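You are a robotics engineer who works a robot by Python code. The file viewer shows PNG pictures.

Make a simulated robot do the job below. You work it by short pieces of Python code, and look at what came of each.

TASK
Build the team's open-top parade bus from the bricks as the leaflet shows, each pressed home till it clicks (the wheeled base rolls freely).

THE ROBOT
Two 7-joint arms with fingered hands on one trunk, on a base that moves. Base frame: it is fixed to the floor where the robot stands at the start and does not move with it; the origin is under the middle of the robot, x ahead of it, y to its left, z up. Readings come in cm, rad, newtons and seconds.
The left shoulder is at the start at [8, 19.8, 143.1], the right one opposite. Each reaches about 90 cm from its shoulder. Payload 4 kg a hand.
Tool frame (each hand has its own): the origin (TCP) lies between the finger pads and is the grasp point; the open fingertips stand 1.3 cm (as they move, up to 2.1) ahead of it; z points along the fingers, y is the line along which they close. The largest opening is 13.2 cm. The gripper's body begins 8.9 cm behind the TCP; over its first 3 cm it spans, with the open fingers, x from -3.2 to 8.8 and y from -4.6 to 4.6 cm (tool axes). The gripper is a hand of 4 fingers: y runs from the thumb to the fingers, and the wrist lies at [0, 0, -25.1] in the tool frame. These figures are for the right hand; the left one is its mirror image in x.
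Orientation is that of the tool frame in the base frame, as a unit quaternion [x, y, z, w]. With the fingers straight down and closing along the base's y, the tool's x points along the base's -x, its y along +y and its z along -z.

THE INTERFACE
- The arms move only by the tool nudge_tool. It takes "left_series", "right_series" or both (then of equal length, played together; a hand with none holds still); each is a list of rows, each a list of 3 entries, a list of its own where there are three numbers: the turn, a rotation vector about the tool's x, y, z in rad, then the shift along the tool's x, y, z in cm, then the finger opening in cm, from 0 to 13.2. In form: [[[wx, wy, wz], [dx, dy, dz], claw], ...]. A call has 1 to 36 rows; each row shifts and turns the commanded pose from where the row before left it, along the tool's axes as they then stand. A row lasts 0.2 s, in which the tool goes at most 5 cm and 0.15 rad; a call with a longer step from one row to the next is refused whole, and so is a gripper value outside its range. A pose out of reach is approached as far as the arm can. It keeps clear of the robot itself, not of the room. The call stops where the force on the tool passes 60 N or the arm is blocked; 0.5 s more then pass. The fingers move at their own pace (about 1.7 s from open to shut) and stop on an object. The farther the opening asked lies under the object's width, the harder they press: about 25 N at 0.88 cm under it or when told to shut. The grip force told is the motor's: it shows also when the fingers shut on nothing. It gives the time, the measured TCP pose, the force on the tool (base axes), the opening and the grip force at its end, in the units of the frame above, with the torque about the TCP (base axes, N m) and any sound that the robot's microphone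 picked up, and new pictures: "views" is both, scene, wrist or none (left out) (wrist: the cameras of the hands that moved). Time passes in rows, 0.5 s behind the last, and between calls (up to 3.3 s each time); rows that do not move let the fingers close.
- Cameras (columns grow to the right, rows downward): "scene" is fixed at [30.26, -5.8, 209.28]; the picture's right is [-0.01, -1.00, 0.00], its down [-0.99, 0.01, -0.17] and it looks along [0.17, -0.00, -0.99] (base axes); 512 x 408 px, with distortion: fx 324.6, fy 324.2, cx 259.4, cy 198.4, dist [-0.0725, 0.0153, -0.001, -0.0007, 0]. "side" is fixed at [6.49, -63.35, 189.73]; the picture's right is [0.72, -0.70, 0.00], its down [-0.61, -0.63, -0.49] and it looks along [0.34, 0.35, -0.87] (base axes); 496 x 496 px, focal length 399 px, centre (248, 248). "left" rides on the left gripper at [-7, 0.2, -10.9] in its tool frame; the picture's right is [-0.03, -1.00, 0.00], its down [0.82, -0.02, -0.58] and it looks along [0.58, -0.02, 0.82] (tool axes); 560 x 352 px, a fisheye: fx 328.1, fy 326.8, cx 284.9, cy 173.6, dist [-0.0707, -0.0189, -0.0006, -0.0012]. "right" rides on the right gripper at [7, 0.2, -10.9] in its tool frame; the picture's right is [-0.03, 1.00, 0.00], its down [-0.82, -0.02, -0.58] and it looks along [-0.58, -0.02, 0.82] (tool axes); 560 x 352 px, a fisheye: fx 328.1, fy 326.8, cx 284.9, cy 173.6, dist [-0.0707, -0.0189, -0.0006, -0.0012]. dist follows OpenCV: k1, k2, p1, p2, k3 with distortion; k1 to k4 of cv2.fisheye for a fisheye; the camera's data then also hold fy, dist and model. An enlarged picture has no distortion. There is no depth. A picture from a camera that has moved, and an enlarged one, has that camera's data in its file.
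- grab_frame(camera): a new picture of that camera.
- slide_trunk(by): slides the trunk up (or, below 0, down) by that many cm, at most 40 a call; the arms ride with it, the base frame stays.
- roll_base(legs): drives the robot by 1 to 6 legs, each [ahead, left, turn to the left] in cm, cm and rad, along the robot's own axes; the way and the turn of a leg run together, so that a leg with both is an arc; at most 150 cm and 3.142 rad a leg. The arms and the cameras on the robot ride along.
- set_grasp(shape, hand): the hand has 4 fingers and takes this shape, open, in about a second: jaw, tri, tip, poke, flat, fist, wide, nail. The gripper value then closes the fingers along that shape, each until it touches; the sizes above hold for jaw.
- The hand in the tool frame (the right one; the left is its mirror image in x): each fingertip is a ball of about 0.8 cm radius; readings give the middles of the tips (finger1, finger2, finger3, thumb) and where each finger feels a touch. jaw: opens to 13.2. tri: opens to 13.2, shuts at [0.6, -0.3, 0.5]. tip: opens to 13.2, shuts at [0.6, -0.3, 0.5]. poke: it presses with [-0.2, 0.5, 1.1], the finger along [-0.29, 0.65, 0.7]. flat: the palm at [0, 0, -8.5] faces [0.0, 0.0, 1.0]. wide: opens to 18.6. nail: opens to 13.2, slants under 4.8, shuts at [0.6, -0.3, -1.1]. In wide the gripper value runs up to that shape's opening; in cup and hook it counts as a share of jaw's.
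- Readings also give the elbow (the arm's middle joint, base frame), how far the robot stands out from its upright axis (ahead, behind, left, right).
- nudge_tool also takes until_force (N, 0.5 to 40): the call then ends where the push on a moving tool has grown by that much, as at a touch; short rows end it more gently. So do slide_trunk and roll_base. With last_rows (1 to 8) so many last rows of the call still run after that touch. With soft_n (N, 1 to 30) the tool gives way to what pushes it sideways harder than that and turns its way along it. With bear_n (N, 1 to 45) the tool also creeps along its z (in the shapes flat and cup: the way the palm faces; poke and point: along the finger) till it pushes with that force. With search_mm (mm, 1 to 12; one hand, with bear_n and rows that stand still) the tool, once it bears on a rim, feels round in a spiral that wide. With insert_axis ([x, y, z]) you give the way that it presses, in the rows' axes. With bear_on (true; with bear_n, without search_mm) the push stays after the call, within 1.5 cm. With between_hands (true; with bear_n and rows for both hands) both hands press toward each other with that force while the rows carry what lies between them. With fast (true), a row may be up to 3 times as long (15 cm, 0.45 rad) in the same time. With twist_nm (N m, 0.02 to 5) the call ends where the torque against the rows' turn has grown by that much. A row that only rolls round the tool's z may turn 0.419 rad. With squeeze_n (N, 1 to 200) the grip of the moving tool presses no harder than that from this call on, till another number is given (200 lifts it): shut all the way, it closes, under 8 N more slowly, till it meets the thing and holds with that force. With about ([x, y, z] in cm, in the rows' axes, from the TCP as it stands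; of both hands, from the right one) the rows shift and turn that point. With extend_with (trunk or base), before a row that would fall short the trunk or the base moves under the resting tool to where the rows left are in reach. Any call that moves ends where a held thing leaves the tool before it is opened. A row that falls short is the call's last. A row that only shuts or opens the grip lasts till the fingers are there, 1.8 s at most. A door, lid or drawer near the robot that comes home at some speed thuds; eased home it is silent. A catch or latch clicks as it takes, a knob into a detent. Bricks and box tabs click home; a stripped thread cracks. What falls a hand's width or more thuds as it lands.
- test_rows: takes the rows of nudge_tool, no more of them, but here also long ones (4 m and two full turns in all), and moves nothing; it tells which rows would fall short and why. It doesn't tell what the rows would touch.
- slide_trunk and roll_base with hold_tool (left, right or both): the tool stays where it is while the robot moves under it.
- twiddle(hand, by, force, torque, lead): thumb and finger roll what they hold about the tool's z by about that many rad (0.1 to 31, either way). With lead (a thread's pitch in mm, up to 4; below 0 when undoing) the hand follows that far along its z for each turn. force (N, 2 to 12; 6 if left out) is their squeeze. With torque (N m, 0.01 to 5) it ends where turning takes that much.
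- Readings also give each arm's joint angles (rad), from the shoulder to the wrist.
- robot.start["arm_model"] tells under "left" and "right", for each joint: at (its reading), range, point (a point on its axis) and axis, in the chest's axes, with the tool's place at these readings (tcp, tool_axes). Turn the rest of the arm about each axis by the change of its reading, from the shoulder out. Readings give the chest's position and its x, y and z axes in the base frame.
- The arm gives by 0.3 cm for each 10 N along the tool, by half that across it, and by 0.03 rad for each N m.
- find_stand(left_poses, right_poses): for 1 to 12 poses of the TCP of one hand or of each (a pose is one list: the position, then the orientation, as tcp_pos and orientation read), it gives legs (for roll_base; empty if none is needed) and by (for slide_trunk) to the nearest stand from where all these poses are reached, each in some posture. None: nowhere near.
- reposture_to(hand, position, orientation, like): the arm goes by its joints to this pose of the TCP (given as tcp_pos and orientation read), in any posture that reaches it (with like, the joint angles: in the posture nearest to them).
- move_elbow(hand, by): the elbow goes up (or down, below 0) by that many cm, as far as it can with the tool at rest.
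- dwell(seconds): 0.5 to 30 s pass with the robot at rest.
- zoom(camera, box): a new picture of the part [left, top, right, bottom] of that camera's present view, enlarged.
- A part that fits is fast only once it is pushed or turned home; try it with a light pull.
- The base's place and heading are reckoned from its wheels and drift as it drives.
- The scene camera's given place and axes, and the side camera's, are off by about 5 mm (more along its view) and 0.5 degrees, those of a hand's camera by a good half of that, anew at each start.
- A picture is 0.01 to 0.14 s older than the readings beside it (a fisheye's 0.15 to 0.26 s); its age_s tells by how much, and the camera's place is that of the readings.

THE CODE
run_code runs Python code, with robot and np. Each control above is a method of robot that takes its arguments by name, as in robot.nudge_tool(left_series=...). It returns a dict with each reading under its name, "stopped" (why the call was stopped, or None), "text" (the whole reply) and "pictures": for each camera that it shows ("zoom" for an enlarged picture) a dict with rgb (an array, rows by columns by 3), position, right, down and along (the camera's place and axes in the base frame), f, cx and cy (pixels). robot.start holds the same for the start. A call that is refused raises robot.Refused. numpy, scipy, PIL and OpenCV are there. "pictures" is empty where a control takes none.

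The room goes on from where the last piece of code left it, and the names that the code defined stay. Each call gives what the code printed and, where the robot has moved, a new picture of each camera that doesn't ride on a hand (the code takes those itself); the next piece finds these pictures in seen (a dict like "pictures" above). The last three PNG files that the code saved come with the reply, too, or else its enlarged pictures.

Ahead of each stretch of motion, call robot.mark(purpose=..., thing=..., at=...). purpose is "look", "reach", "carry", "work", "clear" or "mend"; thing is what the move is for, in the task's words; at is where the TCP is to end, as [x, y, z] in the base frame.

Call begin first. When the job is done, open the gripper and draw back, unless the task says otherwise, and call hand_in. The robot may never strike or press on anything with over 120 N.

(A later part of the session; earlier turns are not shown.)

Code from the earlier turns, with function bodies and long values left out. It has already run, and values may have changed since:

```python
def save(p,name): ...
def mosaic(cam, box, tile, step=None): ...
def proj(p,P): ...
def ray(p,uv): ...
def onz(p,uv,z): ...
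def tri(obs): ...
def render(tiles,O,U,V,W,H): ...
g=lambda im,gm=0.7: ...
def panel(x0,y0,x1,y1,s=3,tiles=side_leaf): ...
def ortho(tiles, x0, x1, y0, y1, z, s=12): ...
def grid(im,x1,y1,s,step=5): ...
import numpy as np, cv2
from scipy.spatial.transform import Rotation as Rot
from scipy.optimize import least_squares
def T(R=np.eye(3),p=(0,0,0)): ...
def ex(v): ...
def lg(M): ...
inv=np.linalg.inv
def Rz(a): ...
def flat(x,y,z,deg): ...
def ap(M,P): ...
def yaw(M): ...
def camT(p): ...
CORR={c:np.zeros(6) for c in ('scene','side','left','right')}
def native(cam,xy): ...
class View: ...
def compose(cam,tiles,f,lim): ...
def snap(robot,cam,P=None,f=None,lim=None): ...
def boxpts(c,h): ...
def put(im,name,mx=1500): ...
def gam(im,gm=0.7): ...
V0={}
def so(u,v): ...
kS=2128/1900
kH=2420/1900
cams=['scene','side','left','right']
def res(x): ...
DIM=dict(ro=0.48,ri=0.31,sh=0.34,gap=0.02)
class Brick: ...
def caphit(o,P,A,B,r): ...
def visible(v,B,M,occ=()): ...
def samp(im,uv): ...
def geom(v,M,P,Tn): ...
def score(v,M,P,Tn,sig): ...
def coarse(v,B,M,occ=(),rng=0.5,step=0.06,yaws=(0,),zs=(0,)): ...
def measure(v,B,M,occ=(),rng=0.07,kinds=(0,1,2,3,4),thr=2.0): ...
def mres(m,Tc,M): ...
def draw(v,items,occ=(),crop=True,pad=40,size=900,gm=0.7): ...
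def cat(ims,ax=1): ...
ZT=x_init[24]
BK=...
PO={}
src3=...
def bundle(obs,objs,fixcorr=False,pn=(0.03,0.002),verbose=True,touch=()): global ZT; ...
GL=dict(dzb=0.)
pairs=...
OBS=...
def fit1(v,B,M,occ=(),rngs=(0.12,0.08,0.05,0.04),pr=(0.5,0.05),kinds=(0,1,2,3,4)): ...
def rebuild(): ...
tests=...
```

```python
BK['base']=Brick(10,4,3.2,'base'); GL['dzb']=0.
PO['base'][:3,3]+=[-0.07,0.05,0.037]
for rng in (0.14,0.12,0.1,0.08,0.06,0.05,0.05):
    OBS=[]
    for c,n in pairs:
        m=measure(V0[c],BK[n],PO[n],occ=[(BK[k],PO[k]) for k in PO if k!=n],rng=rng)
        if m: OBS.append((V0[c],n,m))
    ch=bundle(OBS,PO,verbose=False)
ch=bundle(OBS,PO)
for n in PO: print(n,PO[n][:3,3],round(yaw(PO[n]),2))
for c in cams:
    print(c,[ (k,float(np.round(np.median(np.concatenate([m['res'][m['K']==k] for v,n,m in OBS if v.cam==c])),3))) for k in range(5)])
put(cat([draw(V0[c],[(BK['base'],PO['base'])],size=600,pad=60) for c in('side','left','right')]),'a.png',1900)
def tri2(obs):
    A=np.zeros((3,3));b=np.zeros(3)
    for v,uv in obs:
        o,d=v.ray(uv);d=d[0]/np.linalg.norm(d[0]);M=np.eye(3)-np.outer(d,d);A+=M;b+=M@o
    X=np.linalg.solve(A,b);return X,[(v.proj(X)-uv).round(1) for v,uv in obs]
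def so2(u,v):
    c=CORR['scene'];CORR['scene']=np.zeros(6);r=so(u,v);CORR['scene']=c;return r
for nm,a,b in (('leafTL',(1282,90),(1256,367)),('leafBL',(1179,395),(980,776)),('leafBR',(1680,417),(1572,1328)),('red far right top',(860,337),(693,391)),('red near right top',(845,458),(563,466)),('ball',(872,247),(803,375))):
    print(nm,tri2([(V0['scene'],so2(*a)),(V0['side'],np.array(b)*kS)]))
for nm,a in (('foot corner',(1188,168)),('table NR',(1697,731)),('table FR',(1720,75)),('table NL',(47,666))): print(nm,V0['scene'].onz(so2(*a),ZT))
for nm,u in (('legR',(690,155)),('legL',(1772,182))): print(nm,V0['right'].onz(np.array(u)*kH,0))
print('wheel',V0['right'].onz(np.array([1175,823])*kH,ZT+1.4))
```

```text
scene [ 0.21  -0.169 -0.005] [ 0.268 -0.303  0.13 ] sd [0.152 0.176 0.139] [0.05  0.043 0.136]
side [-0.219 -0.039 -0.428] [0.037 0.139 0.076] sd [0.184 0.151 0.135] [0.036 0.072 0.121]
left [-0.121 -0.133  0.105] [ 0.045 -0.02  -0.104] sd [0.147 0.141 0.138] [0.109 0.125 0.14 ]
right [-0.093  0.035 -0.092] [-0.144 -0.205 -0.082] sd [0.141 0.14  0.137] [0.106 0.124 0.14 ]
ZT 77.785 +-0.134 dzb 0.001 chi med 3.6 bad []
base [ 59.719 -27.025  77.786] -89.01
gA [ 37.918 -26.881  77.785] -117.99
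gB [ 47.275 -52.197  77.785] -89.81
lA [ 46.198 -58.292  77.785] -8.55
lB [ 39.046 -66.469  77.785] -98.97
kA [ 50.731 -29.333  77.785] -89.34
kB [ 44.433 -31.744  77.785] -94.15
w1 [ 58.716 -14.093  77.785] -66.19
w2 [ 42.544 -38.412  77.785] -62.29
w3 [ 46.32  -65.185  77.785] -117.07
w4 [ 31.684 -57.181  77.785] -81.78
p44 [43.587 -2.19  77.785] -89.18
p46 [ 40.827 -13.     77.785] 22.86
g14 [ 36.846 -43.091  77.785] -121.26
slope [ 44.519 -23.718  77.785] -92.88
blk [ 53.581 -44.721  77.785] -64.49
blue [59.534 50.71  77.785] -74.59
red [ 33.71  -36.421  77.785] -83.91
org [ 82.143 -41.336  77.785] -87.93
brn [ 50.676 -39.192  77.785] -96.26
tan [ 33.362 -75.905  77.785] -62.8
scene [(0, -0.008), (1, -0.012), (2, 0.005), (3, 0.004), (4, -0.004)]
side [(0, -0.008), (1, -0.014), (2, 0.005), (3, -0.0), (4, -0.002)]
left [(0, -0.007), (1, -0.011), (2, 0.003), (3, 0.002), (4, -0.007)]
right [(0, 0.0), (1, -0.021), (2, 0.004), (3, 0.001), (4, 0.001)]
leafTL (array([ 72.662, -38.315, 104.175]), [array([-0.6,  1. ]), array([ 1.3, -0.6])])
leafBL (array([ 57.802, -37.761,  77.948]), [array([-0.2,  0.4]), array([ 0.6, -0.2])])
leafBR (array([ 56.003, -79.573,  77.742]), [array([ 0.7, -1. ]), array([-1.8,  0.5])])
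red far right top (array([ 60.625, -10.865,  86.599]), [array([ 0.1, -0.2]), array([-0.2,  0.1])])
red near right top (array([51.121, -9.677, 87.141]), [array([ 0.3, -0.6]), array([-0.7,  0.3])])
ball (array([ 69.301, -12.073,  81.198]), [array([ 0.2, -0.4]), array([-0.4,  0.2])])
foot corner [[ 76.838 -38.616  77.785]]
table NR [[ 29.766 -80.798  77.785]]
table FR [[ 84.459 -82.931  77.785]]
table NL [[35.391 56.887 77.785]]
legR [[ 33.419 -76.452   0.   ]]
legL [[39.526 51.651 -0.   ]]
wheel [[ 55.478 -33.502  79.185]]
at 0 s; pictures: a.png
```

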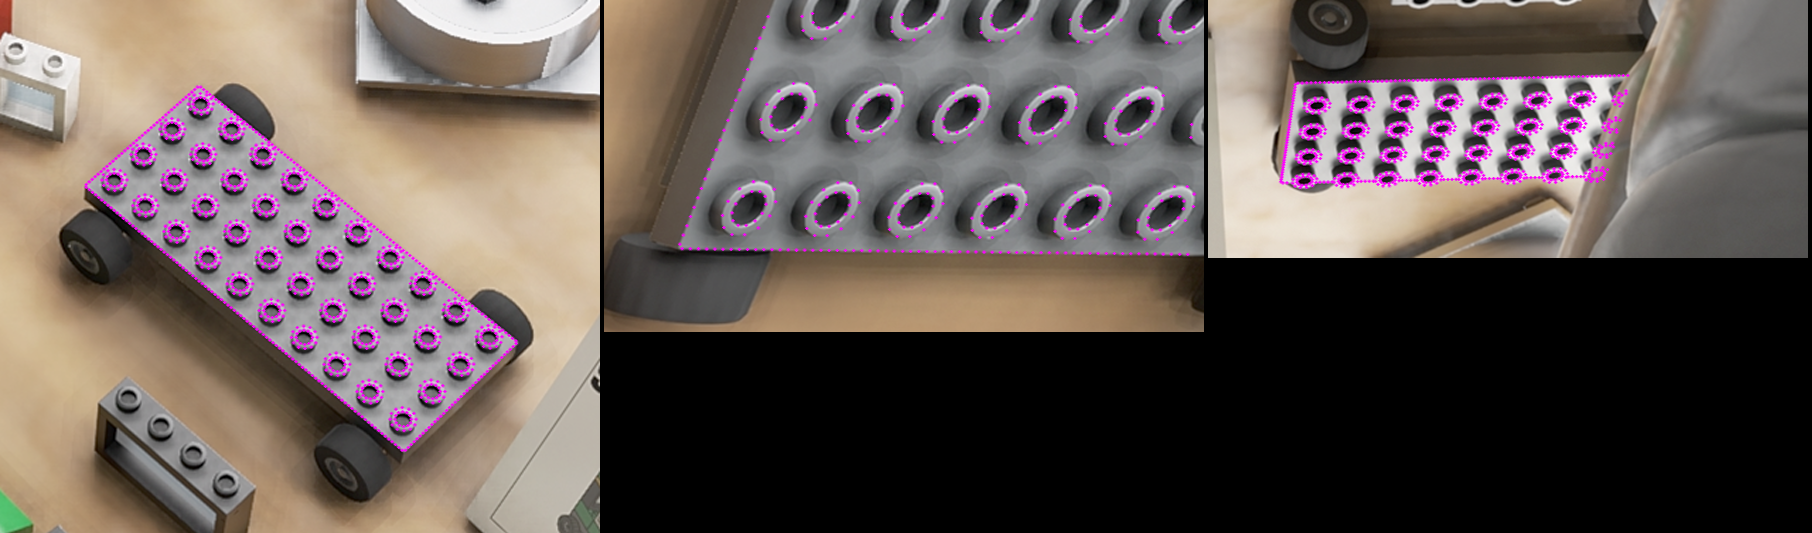

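```python
src4=r'''
from scipy.interpolate import PchipInterpolator
R0=np.diag([-1.,1,-1])
ST={}
def upd(r):
    for k,v in r.items():
        if k not in('pictures',): ST[k]=v
    return r
def tcp(h): return T(Rot.from_quat(ST[h+'_orientation']).as_matrix(),ST[h+'_tcp_pos'])
def down(x,y,z,psi): return T(Rz(np.radians(psi))@R0,[x,y,z])
def psi(M): return yaw(M@T(R0))
def up(M,dz,dx=0,dy=0): return T(p=[dx,dy,dz])@M
def pq(M): return [float(v) for v in np.r_[M[:3,3],Rot.from_matrix(M[:3,:3]).as_quat()]]
CLAW={'left':13.2,'right':13.2}
def torows(A,poses,claws):
    rows=[]
    for B,c in zip(poses,claws):
        d=lg(inv(A)@B);rows.append([[float(v) for v in d[3:]],[float(v) for v in d[:3]],float(c)]);A=B
    return rows
def plan(A,way,c0,c1,v=4.2,w=0.135,acc=1.3,rc=3.0,cspan=(0,0.7),n=None,rspan=None):
    """smooth path through rounded corners; way: list of 4x4 (last) or points; turn spread over rspan of the way"""
    B=way[-1];P=[A[:3,3]]+[np.array(q[:3,3] if np.ndim(q)==2 else q,float) for q in way]
    pts=[P[0]]
    for i in range(1,len(P)-1):
        a,b=P[i-1]-P[i],P[i+1]-P[i];la,lb=np.linalg.norm(a),np.linalg.norm(b)
        ra=min(rc*2,la*(0.6 if i==1 else .5));rb=min(rc*2,lb*(0.6 if i==len(P)-2 else .5))
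        if la<1e-6 or lb<1e-6: continue
        s,e=P[i]+a/la*ra,P[i]+b/lb*rb
        for t in np.linspace(0,1,12): pts.append((1-t)**2*s+2*t*(1-t)*P[i]+t*t*e)
    pts.append(P[-1]);pts=np.array(pts);S=np.r_[0,np.cumsum(np.linalg.norm(np.diff(pts,axis=0),axis=1)+1e-7)];L=S[-1]
    if rspan is None: rspan=(0,1) if len(P)<3 else (min(0.25,np.linalg.norm(P[1]-P[0])*0.4/L),1-min(0.25,np.linalg.norm(P[-1]-P[-2])*0.4/L))
    dpsi=(psi(B)-psi(A)+180)%360-180
    if hasattr(plan,'force') and plan.force is not None: dpsi=dpsi+360*round((plan.force-dpsi)/360);plan.force=None
    rv=Rot.from_matrix(A[:3,:3].T@Rz(np.radians(-dpsi))@B[:3,:3]).as_rotvec();ang=np.hypot(np.radians(dpsi),np.linalg.norm(rv))
    u=np.linspace(0,1,401);e=min(0.12,(rspan[1]-rspan[0])/3)
    dr=np.clip(np.minimum(u-rspan[0],rspan[1]-u)/e+(rspan==(0,1))*9,0,1);fr=np.cumsum(dr);fr=(fr-fr[0])/(fr[-1]-fr[0]);dfr=np.gradient(fr,u)
    eff=np.maximum(np.maximum(L/v,ang*dfr/w),1e-3)   # rows per unit u
    tau=np.r_[0,np.cumsum((eff[1:]+eff[:-1])/2*np.diff(u))];Tt=tau[-1];ta=v/acc
    if Tt<ta: ta=np.sqrt(Tt*ta);Ttot=2*ta
    else: Ttot=Tt+ta
    N=n or max(2,int(np.ceil(Ttot)));t=np.linspace(0,Ttot,2001);vel=np.clip(np.minimum(t,Ttot-t)/ta,0,1);q=np.cumsum(vel);q=q/q[-1]*Tt
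    us=np.interp(np.interp(np.arange(1,N+1)/N*Ttot,t,q),tau,u);us[-1]=1
    poses=[];cl=[]
    for i,x in enumerate(us):
        k=np.interp(x,u,fr);p=[np.interp(x*L,S,pts[:,j]) for j in range(3)]
        poses.append(T(Rz(np.radians(dpsi*k))@A[:3,:3]@Rot.from_rotvec(rv*k).as_matrix(),p))
        cl.append(c0+(c1-c0)*np.clip(((i+1)/N-cspan[0])/(cspan[1]-cspan[0]),0,1))
    return poses,cl
def brief(r,h):
    M=tcp(h);tl=np.degrees(lg(inv(down(0,0,0,psi(M)))@M)[3:5])
    print('t %.1f'%r['t'],h,M[:3,3],'psi %.2f'%psi(M),'tilt',tl.round(2),'F',r[h+'_contact_force'],'Tq',r[h+'_torque'],'w',r[h+'_gripper_width'],'g',r[h+'_grasp_force'],'STOP' if r['stopped'] else '',r['stopped'] or '')
    known=('t:','left_','right_','trunk travel','robot x','stands out','chest ')
    ext=[l for l in r['text'].split('\n') if not l.startswith(known) or 'touch' in l or 'mean' in l]
    if ext: print('   ',' | '.join(ext))
LOG=[]
def nudge(h,rows,**kw):
    r=upd(robot.nudge_tool(**{h+'_series':rows},**kw));CLAW[h]=rows[-1][2];LOG.append(r['text']);brief(r,h);return r
def go(h,way,claw=None,test=True,pk={},**kw):
    if not isinstance(way,list): way=[way]
    A=tcp(h);poses,cl=plan(A,way,CLAW[h],CLAW[h] if claw is None else claw,**pk);rows=torows(A,poses,cl)
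    assert len(rows)<=36,len(rows)
    if test:
        t=robot.test_rows(**{h+'_series':rows})['text']
        if 'short' in t and 'no row' not in t.lower() and 'none' not in t.lower(): print('TEST:',t);raise RuntimeError('falls short')
    return nudge(h,rows,**kw)
def mark(p,thing,M): robot.mark(purpose=p,thing=thing,at=[round(float(v),1) for v in (M[:3,3] if np.ndim(M)==2 else M)])
'''
open('mot.py','w').write(src4); exec(src4)
upd(robot.start)
def tst(h,Ms):
    A=tcp(h); r=robot.test_rows(**{h+'_series':torows(A,Ms,[5]*len(Ms))}); return r
r=tst('right',[down(37.9,-26.9,85,62),down(37.9,-26.9,79.7,62),down(59.7,-20.6,88,1),down(59.7,-20.6,82.9,1)]); print(r)
for nm,M in dict(a=down(62,-27,82.9,-89),b=down(62,-27,82.9,89),c=down(60,-34,82.9,0),d=down(47.3,-52.2,79.7,-90),d2=down(47.3,-52.2,79.7,90),e=down(39,-66.5,79.7,-99),f=down(33.4,-75.9,79.7,-63),g=down(43.6,-2.2,79,0),h=down(58.7,-14,81,-66),i=down(82,-41.3,79.7,0)).items():
    print(nm,tst('right',[M])['text'])
print(tst('left',[down(59.5,50.7,79.7,15)])['text']);print(tst('left',[down(61,-25,89,0)])['text'])
```

```text
{'stopped': None, 'text': 'every row is in reach\nright fingertips at the last pose, as now bent (base frame): [[57.8, -13.2, 82.5], [61.4, -13.2, 82.5], [61.7, -28.0, 82.5], [58.1, -28.0, 82.5]]', 'every row is in reach': '', 'right fingertips at the last pose, as now bent (base frame)': [[57.8, -13.2, 82.5], [61.4, -13.2, 82.5], [61.7, -28.0, 82.5], [58.1, -28.0, 82.5]], 'pictures': {}}
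a every row is in reach
right fingertips at the last pose, as now bent (base frame): [[69.4, -25.1, 82.6], [69.4, -28.7, 82.6], [54.7, -28.9, 82.5], [54.6, -25.3, 82.5]]
b every row is in reach
right fingertips at the last pose, as now bent (base frame): [[54.6, -28.6, 82.5], [54.7, -25.0, 82.5], [69.5, -25.3, 82.6], [69.4, -28.9, 82.6]]
c every row is in reach
right fingertips at the last pose, as now bent (base frame): [[58.2, -26.6, 82.5], [61.8, -26.6, 82.5], [61.8, -41.4, 82.6], [58.2, -41.4, 82.6]]
d every row is in reach
right fingertips at the last pose, as now bent (base frame): [[54.7, -50.4, 79.4], [54.7, -54.0, 79.4], [39.9, -54.0, 79.4], [39.9, -50.4, 79.3]]
d2 every row is in reach
right fingertips at the last pose, as now bent (base frame): [[39.9, -54.0, 79.4], [39.9, -50.4, 79.3], [54.7, -50.4, 79.4], [54.7, -54.0, 79.4]]
e right hand would fall short: row 1 (row 1: the arm is stretched; short by 3.0 cm and 0.14 rad; the last pose is in reach with the trunk moved by -20.0 cm; with extend_with the robot looks for a place from which the rows are in reach)
right fingertips at the last pose, as now bent (base frame): [[46.5, -65.8, 79.4], [46.0, -69.4, 79.4], [31.4, -67.1, 79.4], [31.9, -63.5, 79.4]]
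f right hand would fall short: row 1 (row 1: the arm is stretched; short by 7.8 cm and 0.227 rad; the last pose is in reach with the trunk moved by -20.0 cm; with extend_with the robot looks for a place from which the rows are in reach)
right fingertips at the last pose, as now bent (base frame): [[39.1, -70.9, 79.4], [40.7, -74.1, 79.4], [27.6, -80.8, 79.4], [25.9, -77.6, 79.4]]
g every row is in reach
right fingertips at the last pose, as now bent (base frame): [[41.9, 5.2, 78.5], [45.5, 5.2, 78.6], [45.5, -9.6, 78.6], [41.9, -9.6, 78.6]]
h every row is in reach
right fingertips at the last pose, as now bent (base frame): [[64.8, -9.3, 80.6], [66.2, -12.6, 80.6], [52.7, -18.6, 80.6], [51.3, -15.3, 80.6]]
i right hand would fall short: row 1 (row 1: the arm is stretched; short by 23.0 cm and 0.0 rad; no clear posture reaches the last pose from here; it does with the base 20.0 cm ahead and 0.0 to the left and the trunk moved by -30.0; with extend_with the robot looks for a place from which the rows are in reach)
right fingertips at the last pose, as now bent (base frame): [[80.2, -33.9, 79.4], [83.8, -33.9, 79.4], [83.8, -48.7, 79.4], [80.2, -48.7, 79.4]]
left hand would fall short: row 1 (row 1: the arm is stretched; short by 10.0 cm and 0.035 rad; the last pose is in reach with the trunk moved by -15.0 cm; with extend_with the robot looks for a place from which the rows are in reach)
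left fingertips at the last pose, as now bent (base frame): [[59.3, 58.4, 79.3], [55.9, 57.5, 79.3], [59.7, 43.2, 79.4], [63.2, 44.1, 79.4]]
left hand would fall short: row 1 (row 1: the arm is stretched; short by 12.4 cm and 0.0 rad; no clear posture reaches the last pose from here; it does with the base 7.1 cm ahead and -7.1 to the left and the trunk moved by -30.0; with extend_with the robot looks for a place from which the rows are in reach)
left fingertips at the last pose, as now bent (base frame): [[62.8, -17.5, 88.7], [59.2, -17.5, 88.7], [59.2, -32.3, 88.7], [62.8, -32.3, 88.7]]
at 0 s; pictures: scene, side
```

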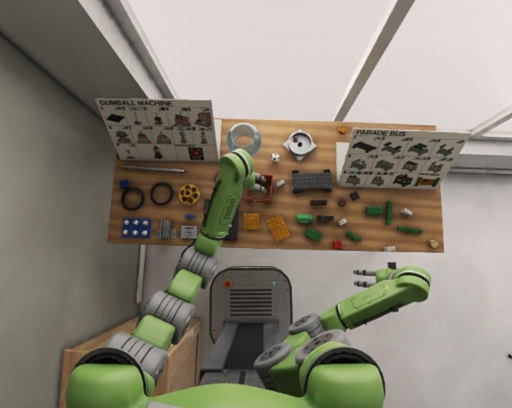

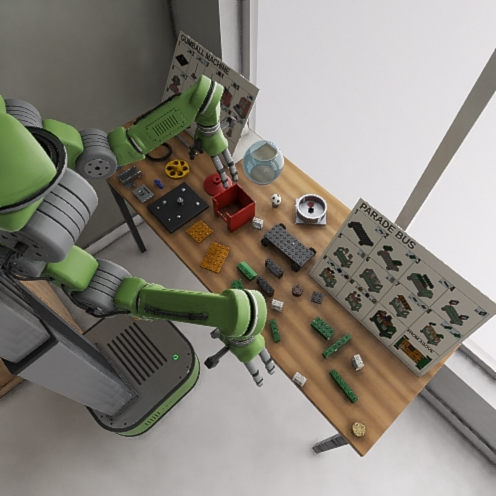

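```python
AM=robot.start['arm_model']
def fk(h,q,chest):
    a=AM[h];M=chest.copy();pts=[]
    for i in range(7):
        p=np.array(a['point'][i]);w=np.array(a['axis'][i]);w=w/np.linalg.norm(w);pts.append(ap(M,p))
        R=Rot.from_rotvec(w*(q[i]-a['at'][i])).as_matrix();M=M@T(R,p-R@p)
    Rt=np.array(a['tool_axes']).T;u,s,vt=np.linalg.svd(Rt)
    return M@T(u@vt,a['tcp']),np.array(pts)
def ik(h,M,chest,q0=None):
    a=AM[h];lo,hi=np.array(a['range']).T;q0=np.array(a['at']) if q0 is None else np.array(q0)
    def f(q):
        d=lg(inv(M)@fk(h,q,chest)[0]);return np.r_[d[:3],d[3:]*30,(q-q0)*0.02]
    s=least_squares(f,np.clip(q0,lo+.04,hi-.04),bounds=(lo+.03,hi-.03));return s.x,np.linalg.norm(s.fun[:6])
zg=79.75
RP=dict(gA=down(37.9,-26.9,zg,62),gB=down(47.3,-52.2,zg,90),gB2=down(47.3,-52.2,zg,-90),lA=down(46.2,-58.3,zg,-8),lB=down(39,-66.5,zg,-99),lB2=down(39,-66.5,zg,81),kB=down(44.4,-31.7,81,-94),w4=down(31.7,-57.2,81,-82),red=down(33.7,-36.4,zg,6),redup=down(33.7,-36.4,zg+8,6),g14=down(36.8,-43.1,zg,59),tan=down(33.4,-75.9,zg,27),
   p44=down(43.6,-2.2,79,0),bus0=down(60,-34,83,0),bus1=down(62,-22,83,-89),bus2=down(60,-27,95,0))
LP=dict(blue=down(59.5,50.7,zg,15),bus=down(61.3,-25.4,89.3,0),p44=down(43.6,-2.2,79,0),w1=down(58.7,-14.1,81,-66))
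print(robot.find_stand(right_poses=[pq(RP[k]) for k in('gA','gB','lB','w4','red','tan','p44','bus0','bus1','bus2')],left_poses=[pq(LP[k]) for k in('blue','bus')])['text'])
for st in ((0,0,-18),(10,-10,-18),(12,-6,-18),(8,-10,-22)):
    ch=T(p=[0.21+st[0],-0.24+st[1],143.08+st[2]]);print(st)
    for h,D in(('right',RP),('left',LP)):
        for k,M in D.items():
            q0=np.array(AM[h]['at']);best=None
            for j7 in(0,-1.5,1.5):
                q1=q0.copy();q1[6]+=j7;q,e=ik(h,M,ch,q1)
                if best is None or e<best[1]-1e-3:best=(q,e)
                if e<0.01:break
            q,e=best;print('  ',h,k,q.round(2),'err %.2f'%e,'elbow',fk(h,q,ch)[1][3].round(0))
```

```text
legs: [[30.0, -7.5, 0.0], [0.0, 0.0, -0.262]]
by: 0.0
(0, 0, -18)
   right gA [ 0.23 -0.6   1.03  1.5   2.16  2.5  -0.73] err 0.00 elbow [  9. -20.  98.]
   right gB [ 0.69  0.27  0.68  0.82  2.35  2.22 -1.48] err 0.00 elbow [ 24. -33. 102.]
   right gB2 [0.69 0.37 0.42 1.05 2.28 2.33 1.59] err 0.00 elbow [ 24. -33. 100.]
   right lA [0.79 0.49 0.43 0.83 2.38 2.17 0.16] err 0.00 elbow [ 25. -37. 103.]
   right lB [0.98 0.62 0.29 0.8  2.41 2.12 1.58] err 0.00 elbow [ 22. -41. 104.]
   right lB2 [ 0.98  0.57  0.44  0.66  2.44  2.07 -1.53] err 0.00 elbow [ 22. -41. 105.]
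   right kB [ 0.31 -0.08  0.56  1.57  1.87  2.83  1.63] err 0.00 elbow [ 17. -23.  95.]
   right w4 [1.01 0.09 0.58 1.3  2.08 2.6  0.93] err 0.00 elbow [ 16. -32.  97.]
   right red [ 0.57 -0.53  0.91  1.59  2.09  2.59 -0.16] err 0.00 elbow [  9. -20.  96.]
   right redup [ 0.57 -0.75  1.42  1.38  1.87  2.83 -0.37] err 0.00 elbow [ 10. -21. 102.]
   right g14 [ 0.68 -0.37  1.03  1.24  2.2   2.44 -1.08] err 0.00 elbow [ 13. -24.  98.]
   right tan [ 1.15  1.25 -0.21  0.33  2.65  1.64 -0.54] err 0.07 elbow [ 21. -49. 114.]
   right p44 [-0.46 -0.08  0.61  1.44  2.09  2.58  0.98] err 0.00 elbow [ 17. -15.  96.]
   right bus0 [0.27 0.48 0.46 0.9  2.28 2.34 0.44] err 0.00 elbow [ 31. -26. 103.]
   right bus1 [0.04 0.54 0.33 0.99 2.25 2.38 2.19] err 0.00 elbow [ 32. -21. 103.]
   right bus2 [0.14 0.41 0.92 0.73 1.87 2.83 0.17] err 0.00 elbow [ 32. -23. 109.]
   left blue [ 0.54  1.02 -0.13  0.68  2.53  1.91 -2.47] err 0.00 elbow [ 33.  35. 109.]
   left bus [-0.7   1.41 -0.21  0.33  2.61  1.72 -1.4 ] err 4.58 elbow [ 34.  -2. 120.]
   left p44 [-0.55  0.19  0.17  1.65  1.99  2.71 -2.18] err 0.00 elbow [19. 13. 94.]
   left w1 [-0.59  1.07 -0.14  0.62  2.53  1.9  -2.74] err 0.00 elbow [ 33.   3. 110.]
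(10, -10, -18)
   right gA [-0.15 -0.9   0.88  1.94  2.17  2.48 -0.33] err 0.00 elbow [  8. -31.  98.]
   right gB [ 0.65 -0.42  1.11  1.18  2.23  2.4  -1.56] err 0.00 elbow [ 23. -34.  99.]
   right gB2 [ 0.65 -0.11  0.51  1.64  1.93  2.78  1.27] err 0.00 elbow [ 24. -35.  94.]
   right lA [ 0.79 -0.16  0.8   1.3   2.14  2.52 -0.08] err 0.00 elbow [ 25. -37.  97.]
   right lB [1.05 0.03 0.56 1.39 2.08 2.59 1.19] err 0.00 elbow [ 24. -41.  96.]
   right lB2 [ 1.05 -0.18  1.01  1.01  2.27  2.34 -1.76] err 0.00 elbow [ 24. -40. 100.]
   right kB [ 0.07 -0.57  0.76  1.86  1.87  2.83  1.87] err 0.00 elbow [ 16. -30.  95.]
   right w4 [ 1.11 -0.43  0.76  1.72  1.87  2.83  0.63] err 0.00 elbow [ 19. -32.  95.]
   right red [ 0.39 -0.93  0.74  2.1   2.17  2.48  0.1 ] err 0.00 elbow [  6. -25.  98.]
   right redup [ 0.39 -1.12  1.11  2.08  1.87  2.83 -0.2 ] err 0.70 elbow [  7. -25. 101.]
   right g14 [ 0.61 -0.9   1.05  1.74  2.21  2.43 -1.  ] err 0.00 elbow [ 12. -26.  99.]
   right tan [ 1.25  0.17  0.72  0.93  2.3   2.3  -0.99] err 0.00 elbow [ 24. -47. 101.]
   right p44 [-0.82 -0.12  0.55  1.56  2.03  2.66  1.28] err 0.00 elbow [ 24. -24.  95.]
   right bus0 [ 0.1  -0.03  0.75  1.31  1.97  2.73  0.3 ] err 0.00 elbow [ 31. -31.  98.]
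   right bus1 [-0.18  0.19  0.43  1.43  1.87  2.83  2.03] err 0.00 elbow [ 34. -27.  97.]
   right bus2 [-0.07 -0.23  1.61  0.67  1.87  2.83  0.37] err 0.00 elbow [ 31. -29. 109.]
   left blue [ 0.78  0.88 -0.07  0.85  2.45  2.05 -2.78] err 0.00 elbow [ 38.  29. 106.]
   left bus [-0.68  0.76  0.1   1.16  1.99  2.7  -2.04] err 0.00 elbow [ 39.  -7. 105.]
   left p44 [-0.43 -0.37  0.49  1.93  1.87  2.83 -2.41] err 0.00 elbow [18. 10. 93.]
   left w1 [-0.53 -0.01  1.1   0.67  2.36  2.2  -2.97] err 0.00 elbow [ 32.   1. 104.]
(12, -6, -18)
   right gA [ 0.06 -0.98  0.88  1.99  2.22  2.42 -0.49] err 0.00 elbow [  8. -25.  99.]
   right gB [ 0.77 -0.38  1.1   1.14  2.24  2.38 -1.66] err 0.00 elbow [ 26. -31.  99.]
   right gB2 [ 0.77 -0.1   0.55  1.57  1.97  2.72  1.2 ] err 0.00 elbow [ 26. -32.  95.]
   right lA [ 0.89 -0.1   0.79  1.23  2.17  2.49 -0.16] err 0.00 elbow [ 27. -35.  98.]
   right lB [1.13 0.11 0.54 1.27 2.15 2.51 1.17] err 0.00 elbow [ 26. -40.  97.]
   right lB2 [ 1.13 -0.05  0.94  0.94  2.29  2.31 -1.83] err 0.00 elbow [ 26. -39. 101.]
   right kB [ 0.23 -0.6   0.74  1.91  1.87  2.83  1.71] err 0.00 elbow [ 16. -25.  95.]
   right w4 [ 1.21 -0.32  0.72  1.65  1.87  2.83  0.52] err 0.00 elbow [ 22. -30.  95.]
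   right red [ 0.66 -0.95  0.8   2.06  2.19  2.46 -0.14] err 0.00 elbow [ 10. -18.  98.]
   right redup [ 0.66 -1.12  1.12  2.06  1.87  2.83 -0.46] err 0.65 elbow [ 11. -19. 101.]
   right g14 [ 0.8  -0.89  1.1   1.68  2.22  2.41 -1.18] err 0.00 elbow [ 16. -22.  99.]
   right tan [ 1.31  0.33  0.6   0.84  2.35  2.22 -1.  ] err 0.00 elbow [ 25. -46. 102.]
   right p44 [-0.79 -0.24  0.55  1.72  1.96  2.74  1.17] err 0.00 elbow [ 23. -23.  94.]
   right bus0 [ 0.2  -0.1   0.8   1.33  1.95  2.75  0.18] err 0.00 elbow [ 32. -28.  98.]
   right bus1 [-0.09  0.03  0.62  1.4   1.87  2.83  1.95] err 0.00 elbow [ 33. -25.  97.]
   right bus2 [ 0.03 -0.34  1.63  0.78  1.87  2.83  0.27] err 0.89 elbow [ 32. -26. 108.]
   left blue [ 0.75  0.66  0.03  1.13  2.31  2.28 -2.89] err 0.00 elbow [ 37.  30. 101.]
   left bus [-0.76  0.82  0.04  1.11  2.06  2.62 -1.89] err 0.00 elbow [ 40.  -5. 106.]
   left p44 [-0.59 -0.36  0.49  1.93  1.87  2.83 -2.25] err 0.00 elbow [20. 14. 93.]
   left w1 [-0.62  0.1   0.83  0.92  2.27  2.34 -2.97] err 0.00 elbow [ 34.   4. 101.]
(8, -10, -22)
   right gA [-0.13 -0.94  1.11  1.83  2.01  2.68 -0.51] err 0.00 elbow [  9. -31.  95.]
   right gB [ 0.62 -0.39  1.26  1.07  2.15  2.51 -1.61] err 0.00 elbow [ 23. -35.  97.]
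   right gB2 [ 0.62 -0.22  0.89  1.37  1.87  2.83  1.25] err 0.00 elbow [ 24. -36.  94.]
   right lA [ 0.76 -0.12  0.9   1.23  1.99  2.7  -0.19] err 0.00 elbow [ 25. -38.  95.]
   right lB [1.01 0.05 0.65 1.35 1.87 2.83 1.02] err 0.00 elbow [ 24. -42.  94.]
   right lB2 [ 1.01 -0.16  1.14  0.93  2.19  2.46 -1.81] err 0.00 elbow [ 23. -41.  98.]
   right kB [ 0.06 -0.72  1.19  1.58  1.87  2.83  1.88] err 0.00 elbow [ 16. -30.  95.]
   right w4 [ 1.05 -0.6   1.18  1.47  1.87  2.83  0.68] err 0.00 elbow [ 17. -32.  95.]
   right red [ 0.35 -0.94  0.94  2.04  1.93  2.77 -0.1 ] err 0.00 elbow [  7. -26.  94.]
   right redup [ 0.35 -1.12  1.21  2.03  1.87  2.83 -0.16] err 3.31 elbow [  7. -26.  97.]
   right g14 [ 0.57 -0.95  1.27  1.64  2.09  2.58 -1.07] err 0.00 elbow [ 12. -27.  96.]
   right tan [ 1.21  0.19  0.81  0.9   2.2   2.44 -1.05] err 0.00 elbow [ 23. -48.  98.]
   right p44 [-0.79 -0.15  0.79  1.42  1.88  2.83  1.09] err 0.00 elbow [ 23. -23.  93.]
   right bus0 [ 0.09 -0.01  0.93  1.12  1.87  2.83  0.21] err 0.00 elbow [ 31. -31.  97.]
   right bus1 [-0.17  0.15  0.77  1.14  1.87  2.83  2.03] err 0.00 elbow [ 34. -27.  97.]
   right bus2 [-0.06 -0.04  1.63  0.47  1.87  2.83  0.37] err 1.04 elbow [ 32. -29. 108.]
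   left blue [ 0.76  0.96 -0.06  0.83  2.4   2.14 -2.81] err 0.00 elbow [ 37.  30. 104.]
   left bus [-0.66  0.83  0.16  1.05  1.9   2.8  -2.15] err 0.00 elbow [ 39.  -8. 104.]
   left p44 [-0.41 -0.56  1.    1.62  1.87  2.83 -2.43] err 0.00 elbow [17.  9. 93.]
   left w1 [-0.51  0.06  1.31  0.37  2.39  2.17 -2.97] err 0.00 elbow [ 32.   1. 104.]
at 0 s; pictures: scene, side
```

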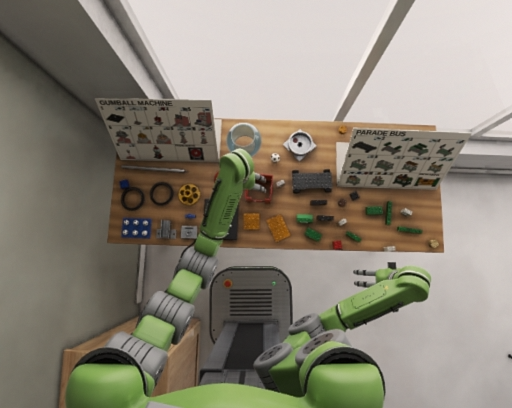

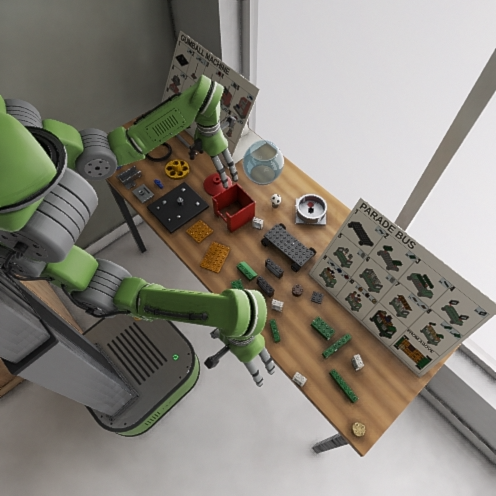

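```python
RP2=dict(RP); RP2.update(gAup=down(37.9,-26.9,zg+9,62),redup=down(33.7,-36.4,zg+10,6),bus2=down(60,-27,96,0),bus3=down(60,-22,96,-90),kBup=down(44.4,-31.7,90,-94),p46=down(40.8,-13,79,23),slope=down(44.5,-23.7,89,-3),w1=down(58.7,-14.1,81,-66))
LP2=dict(blue=down(59.5,50.7,zg,15),bus=down(61.3,-25.4,89.3,0),busup=down(61.3,-25.4,95,0),stay=down(53.9,0.15,99.8,0),park=down(52,18,93,0))
for st in ((8,-8,-10),(8,-8,-13),(8,-8,-16),(10,-8,-12),(6,-8,-14)):
    ch=T(p=[0.21+st[0],-0.24+st[1],143.08+st[2]]);out=[]
    for h,D in(('right',RP2),('left',LP2)):
        for k,M in D.items():
            q0=np.array(AM[h]['at']);best=None
            for j7 in(0,-1.5,1.5):
                q1=q0.copy();q1[6]+=j7;q,e=ik(h,M,ch,q1)
                if best is None or e<best[1]-1e-3:best=(q,e)
                if e<0.01:break
            if best[1]>0.02: out.append((h[0],k,round(best[1],1)))
    print(st,out)
```

```text
(8, -8, -10) [('l', 'blue', np.float64(0.2))]
(8, -8, -13) [('l', 'stay', np.float64(1.0))]
(8, -8, -16) [('r', 'redup', np.float64(0.1)), ('l', 'stay', np.float64(3.1))]
(10, -8, -12) [('l', 'stay', np.float64(1.0))]
(6, -8, -14) [('l', 'stay', np.float64(0.7))]
at 0 s; pictures: none, as the robot has not moved
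```

```python
mark('reach','green 2x4 brick',[31,-53,90])
r=upd(robot.roll_base(legs=[[9,-8,0]],hold_tool='left')); print(r['text'])
r=upd(robot.slide_trunk(by=-10,hold_tool='left')); print(r['text'])
```

```text
t: 3.6
left_tcp_pos: [53.97, 0.21, 99.94]
left_orientation: [0.0, 1.0, 0.0, -0.002]
left_contact_force: [0.2, -0.4, 0.1]
left_torque: [0.03, -0.02, 0.0]
left_gripper_width: 13.22
left_grasp_force: 0.0
left_shape: jaw
left_fingertips: [[-1.86, 7.34, 0.55], [1.84, 7.41, 0.49], [1.82, -7.43, 0.54], [-1.81, -7.38, 0.47]]
left_joint angles: [-0.304, -0.101, 0.639, 1.525, 1.829, 2.878, -2.58]
left_elbow: [26.52, 8.92, 113.84]
right_tcp_pos: [31.35, -53.02, 99.72]
right_orientation: [-0.001, 1.0, 0.001, -0.001]
right_contact_force: [-0.4, -0.8, 0.6]
right_torque: [0.04, 0.01, 0.0]
right_gripper_width: 13.19
right_grasp_force: 0.2
right_shape: jaw
right_fingertips: [[1.78, 7.45, 0.57], [-1.78, 7.4, 0.51], [-1.83, -7.37, 0.55], [1.81, -7.42, 0.48]]
right_joint angles: [1.061, -0.672, 1.093, 1.562, 2.056, 2.625, -0.574]
right_elbow: [16.97, -27.24, 116.3]
trunk travel left (down, up): [-84.0, 0.0]
robot x, y, heading: [9.02, -7.62, -0.003]
stands out: [54.4, 27.5, 28.1, 53.5]
chest position: [9.32, -8.02, 142.99]
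chest axes: [[1.0, -0.0004, -0.0016], [0.0004, 1.0, 0.001], [0.0016, -0.001, 1.0]]
t: 5.6
left_tcp_pos: [53.78, 0.42, 99.97]
left_orientation: [0.0, 1.0, 0.0, -0.002]
left_contact_force: [0.4, 0.2, 0.8]
left_torque: [0.01, -0.01, 0.0]
left_gripper_width: 13.22
left_grasp_force: 0.0
left_shape: jaw
left_fingertips: [[-1.86, 7.34, 0.55], [1.84, 7.41, 0.49], [1.82, -7.43, 0.54], [-1.81, -7.38, 0.47]]
left_joint angles: [-0.304, -0.138, 0.719, 1.478, 1.848, 2.857, -2.56]
left_elbow: [26.52, 8.82, 113.99]
right_tcp_pos: [31.35, -53.09, 97.91]
right_orientation: [-0.001, 1.0, 0.001, -0.001]
right_contact_force: [0.1, 0.2, 0.7]
right_torque: [0.05, 0.03, 0.0]
right_gripper_width: 13.19
right_grasp_force: 0.1
right_shape: jaw
right_fingertips: [[1.78, 7.45, 0.57], [-1.78, 7.4, 0.51], [-1.83, -7.37, 0.55], [1.81, -7.42, 0.48]]
right_joint angles: [1.061, -0.611, 0.969, 1.616, 2.077, 2.601, -0.555]
right_elbow: [16.82, -27.34, 114.18]
right hand out of reach, approached as far as the arm can: row 1
trunk travel left (down, up): [-83.7, 0.3]
robot x, y, heading: [9.02, -7.63, -0.003]
stands out: [54.4, 27.5, 28.2, 53.5]
chest position: [9.1, -8.0, 142.77]
chest axes: [[1.0, -0.0004, -0.0013], [0.0004, 1.0, 0.0007], [0.0013, -0.0007, 1.0]]
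at 6 s; pictures: scene, side
```

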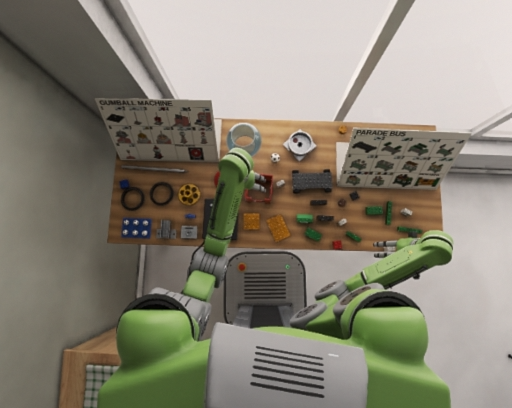

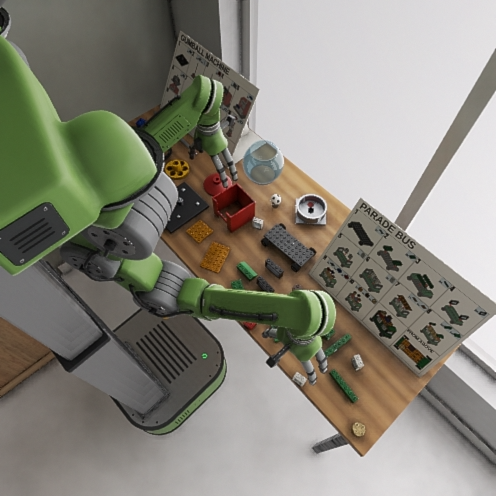

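```python
def hsnap(h,P=None,f=1100,lim=None):
    v=snap(robot,h,P,f,lim if (lim or P is not None) else (-1.0,1.0,-0.64,0.64)); v.tool=tcp(h); v.tips=np.array(ST[h+'_fingertips']); v.shape=ST[h+'_shape']
    setcaps(v); return v
def setcaps(v):
    v.caps=[]
    for t in v.tips:
        b=np.array([np.sign(t[0])*1.8,np.sign(t[1])*3.0,-9]); mid=(t+b)/2+[0,np.sign(t[1])*1.0,0]
        v.caps+=[(ap(v.tool,t),ap(v.tool,mid),1.15),(ap(v.tool,mid),ap(v.tool,b),1.4)]
    v.caps.append((ap(v.tool,[0,-3,-11]),ap(v.tool,[0,3,-11]),3.4))
HV=[hsnap('right')]
def go(h,way,claw=None,test=True,pk={},**kw):
    if not isinstance(way,list): way=[way]
    A=tcp(h);poses,cl=plan(A,way,CLAW[h],CLAW[h] if claw is None else claw,**pk);rows=torows(A,poses,cl)
    assert len(rows)<=36,len(rows)
    if test:
        t=robot.test_rows(**{h+'_series':rows})['text']
        if not t.startswith('every row is in reach'): print('TEST:',t);raise RuntimeError('falls short')
    return nudge(h,rows,**kw)
M=PO['gB']; tgt=down(M[0,3],M[1,3],ZT+1.95+3.5,yaw(M)+180); print(tgt[:3,3],psi(tgt))
mark('reach','green 2x4 brick',up(tgt,-3.5))
r=go('right',[up(tgt,5),tgt],claw=5.0,pk=dict(rspan=(0,0.9)))
print(r['text'])
HV.append(hsnap('right'))
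put(gam(HV[0].img,.8),'a.png');put(gam(HV[1].img,.8),'b.png')
```

```text
[ 47.275 -52.197  83.235] 90.19406737365718
t 10.0 right [ 47.11 -52.3   83.38] psi 89.92 tilt [-0.08  0.08] F [-0.3, 0.0, -0.7] Tq [0.05, -0.03, 0.0] w 4.97 g 0.1  
    right joints allow a turn about the tool's z of: [4.363, -1.745]
t: 10.0
left_tcp_pos: [53.77, 0.41, 99.96]
left_orientation: [0.0, 1.0, 0.0, -0.002]
left_contact_force: [-0.6, 0.5, 0.3]
left_torque: [0.0, -0.03, -0.01]
left_gripper_width: 13.22
left_grasp_force: 0.1
left_shape: jaw
left_fingertips: [[-1.86, 7.34, 0.55], [1.84, 7.41, 0.49], [1.82, -7.43, 0.54], [-1.81, -7.38, 0.47]]
left_joint angles: [-0.304, -0.141, 0.721, 1.478, 1.847, 2.859, -2.56]
left_elbow: [26.11, 9.12, 113.61]
right_tcp_pos: [47.11, -52.3, 83.38]
right_orientation: [-0.707, 0.708, 0.0, -0.001]
right_contact_force: [-0.3, 0.0, -0.7]
right_torque: [0.05, -0.03, 0.0]
right_gripper_width: 4.97
right_grasp_force: 0.1
right_shape: jaw
right_fingertips: [[1.82, 3.37, 0.52], [-1.82, 3.33, 0.42], [-1.76, -3.26, 0.45], [1.8, -3.37, 0.51]]
right_joint angles: [0.686, -0.133, 0.576, 1.117, 2.532, 1.895, -1.293]
right_elbow: [23.38, -32.79, 112.24]
right joints allow a turn about the tool's z of: [4.363, -1.745]
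trunk travel left (down, up): [-83.7, 0.3]
robot x, y, heading: [9.02, -7.63, -0.003]
stands out: [54.4, 27.5, 28.2, 53.9]
chest position: [9.15, -8.02, 142.77]
chest axes: [[1.0, -0.0004, -0.0016], [0.0004, 1.0, 0.0008], [0.0016, -0.0008, 1.0]]
at 10 s; pictures: scene, side, a.png, b.png
```

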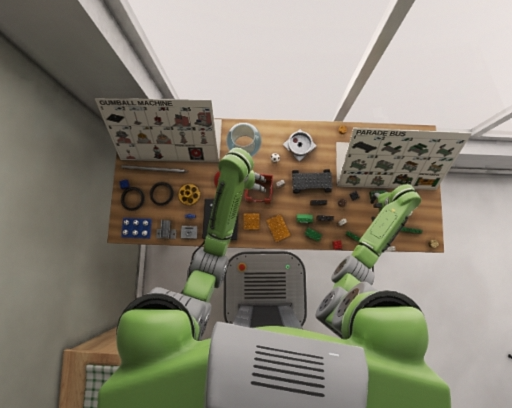

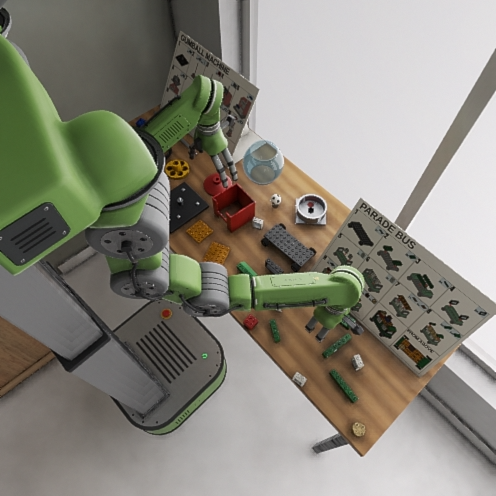

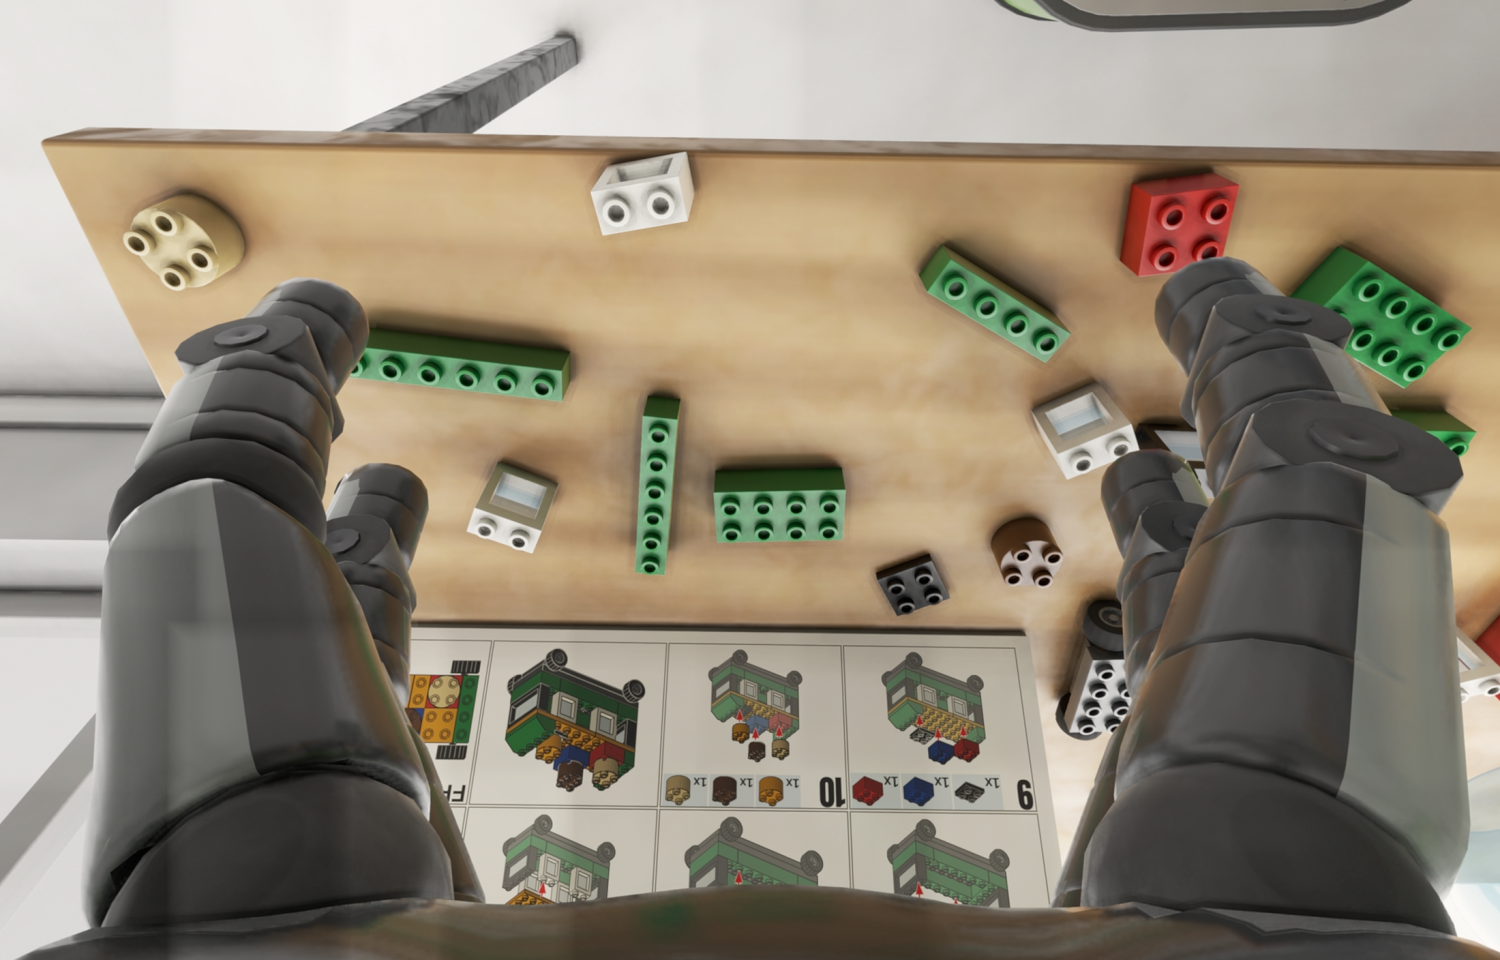

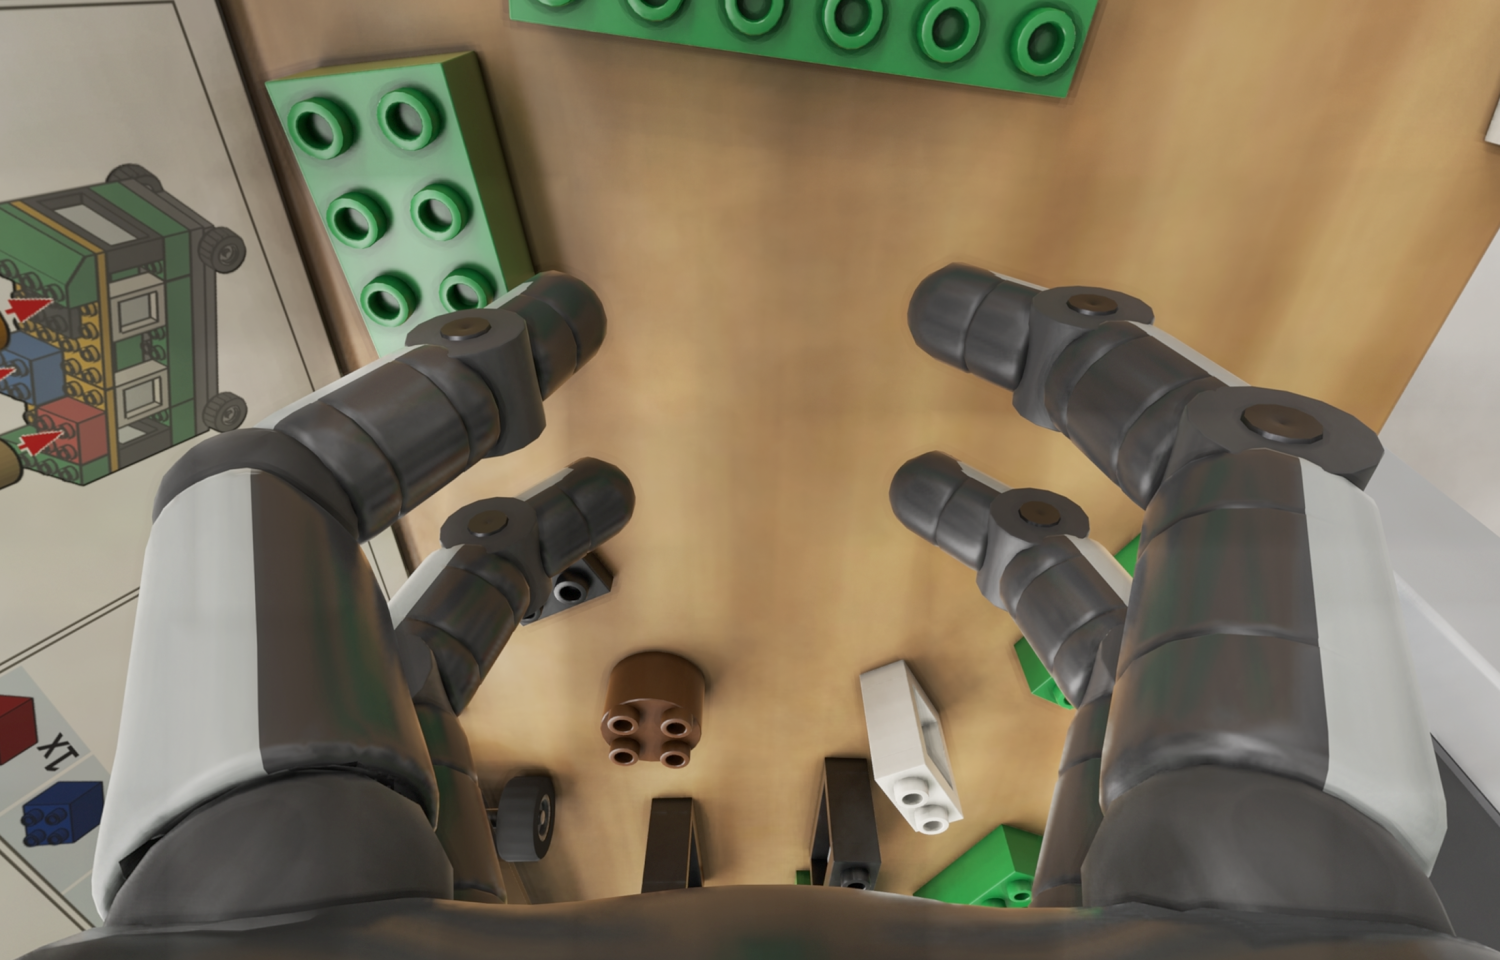

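```python
A0=T(Rot.from_quat([-0.001,1,0.001,-0.001]).as_matrix(),[31.35,-53.09,97.91])
ps,cl=plan(A0,[up(tgt,5),tgt],13.2,5.0,rspan=(0,0.9))
for p,c in zip(ps,cl): print(p[:3,3],round(psi(p),1),round(c,1))
vs=snap(robot,'scene',boxpts([48,-52,79],[16,20,2])); vd=snap(robot,'side',boxpts([48,-52,80],[14,16,4]))
put(cat([draw(vs,[(BK[n],PO[n]) for n in('gB','lA','blk','w3','brn')],crop=False,size=800),draw(vd,[(BK[n],PO[n]) for n in('gB','lA','blk','w3','brn')],crop=False,size=900)]),'a.png',1800)
put(draw(HV[1],[(BK[n],PO[n]) for n in('gB','lA','blk','w2','brn')],crop=False,size=1400),'b.png')
put(draw(HV[0],[(BK[n],PO[n]) for n in('gB','lA','blk','w2','brn','lB','w3')],crop=False,size=1400),'c.png')
```

```text
[ 31.886 -53.06   97.584] 0.5 12.5
[ 33.051 -52.995  96.876] 3.8 11.7
[ 34.11  -52.935  96.233] 9.6 11.0
[ 35.378 -52.864  95.463] 17.1 10.3
[ 36.664 -52.792  94.682] 24.6 9.5
[ 37.949 -52.72   93.901] 32.2 8.8
[ 39.234 -52.648  93.12 ] 39.8 8.1
[ 40.519 -52.576  92.339] 47.4 7.3
[ 41.804 -52.504  91.559] 54.9 6.6
[ 43.077 -52.433  90.758] 62.5 5.9
[ 44.292 -52.365  89.872] 70.1 5.1
[ 45.419 -52.302  88.878] 77.6 5.0
[ 46.395 -52.247  87.727] 85.1 5.0
[ 47.238 -52.2    85.715] 90.2 5.0
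[ 47.275 -52.197  83.853] 90.2 5.0
[ 47.275 -52.197  83.235] 90.2 5.0
at 10 s; pictures: a.png, b.png, c.png
```

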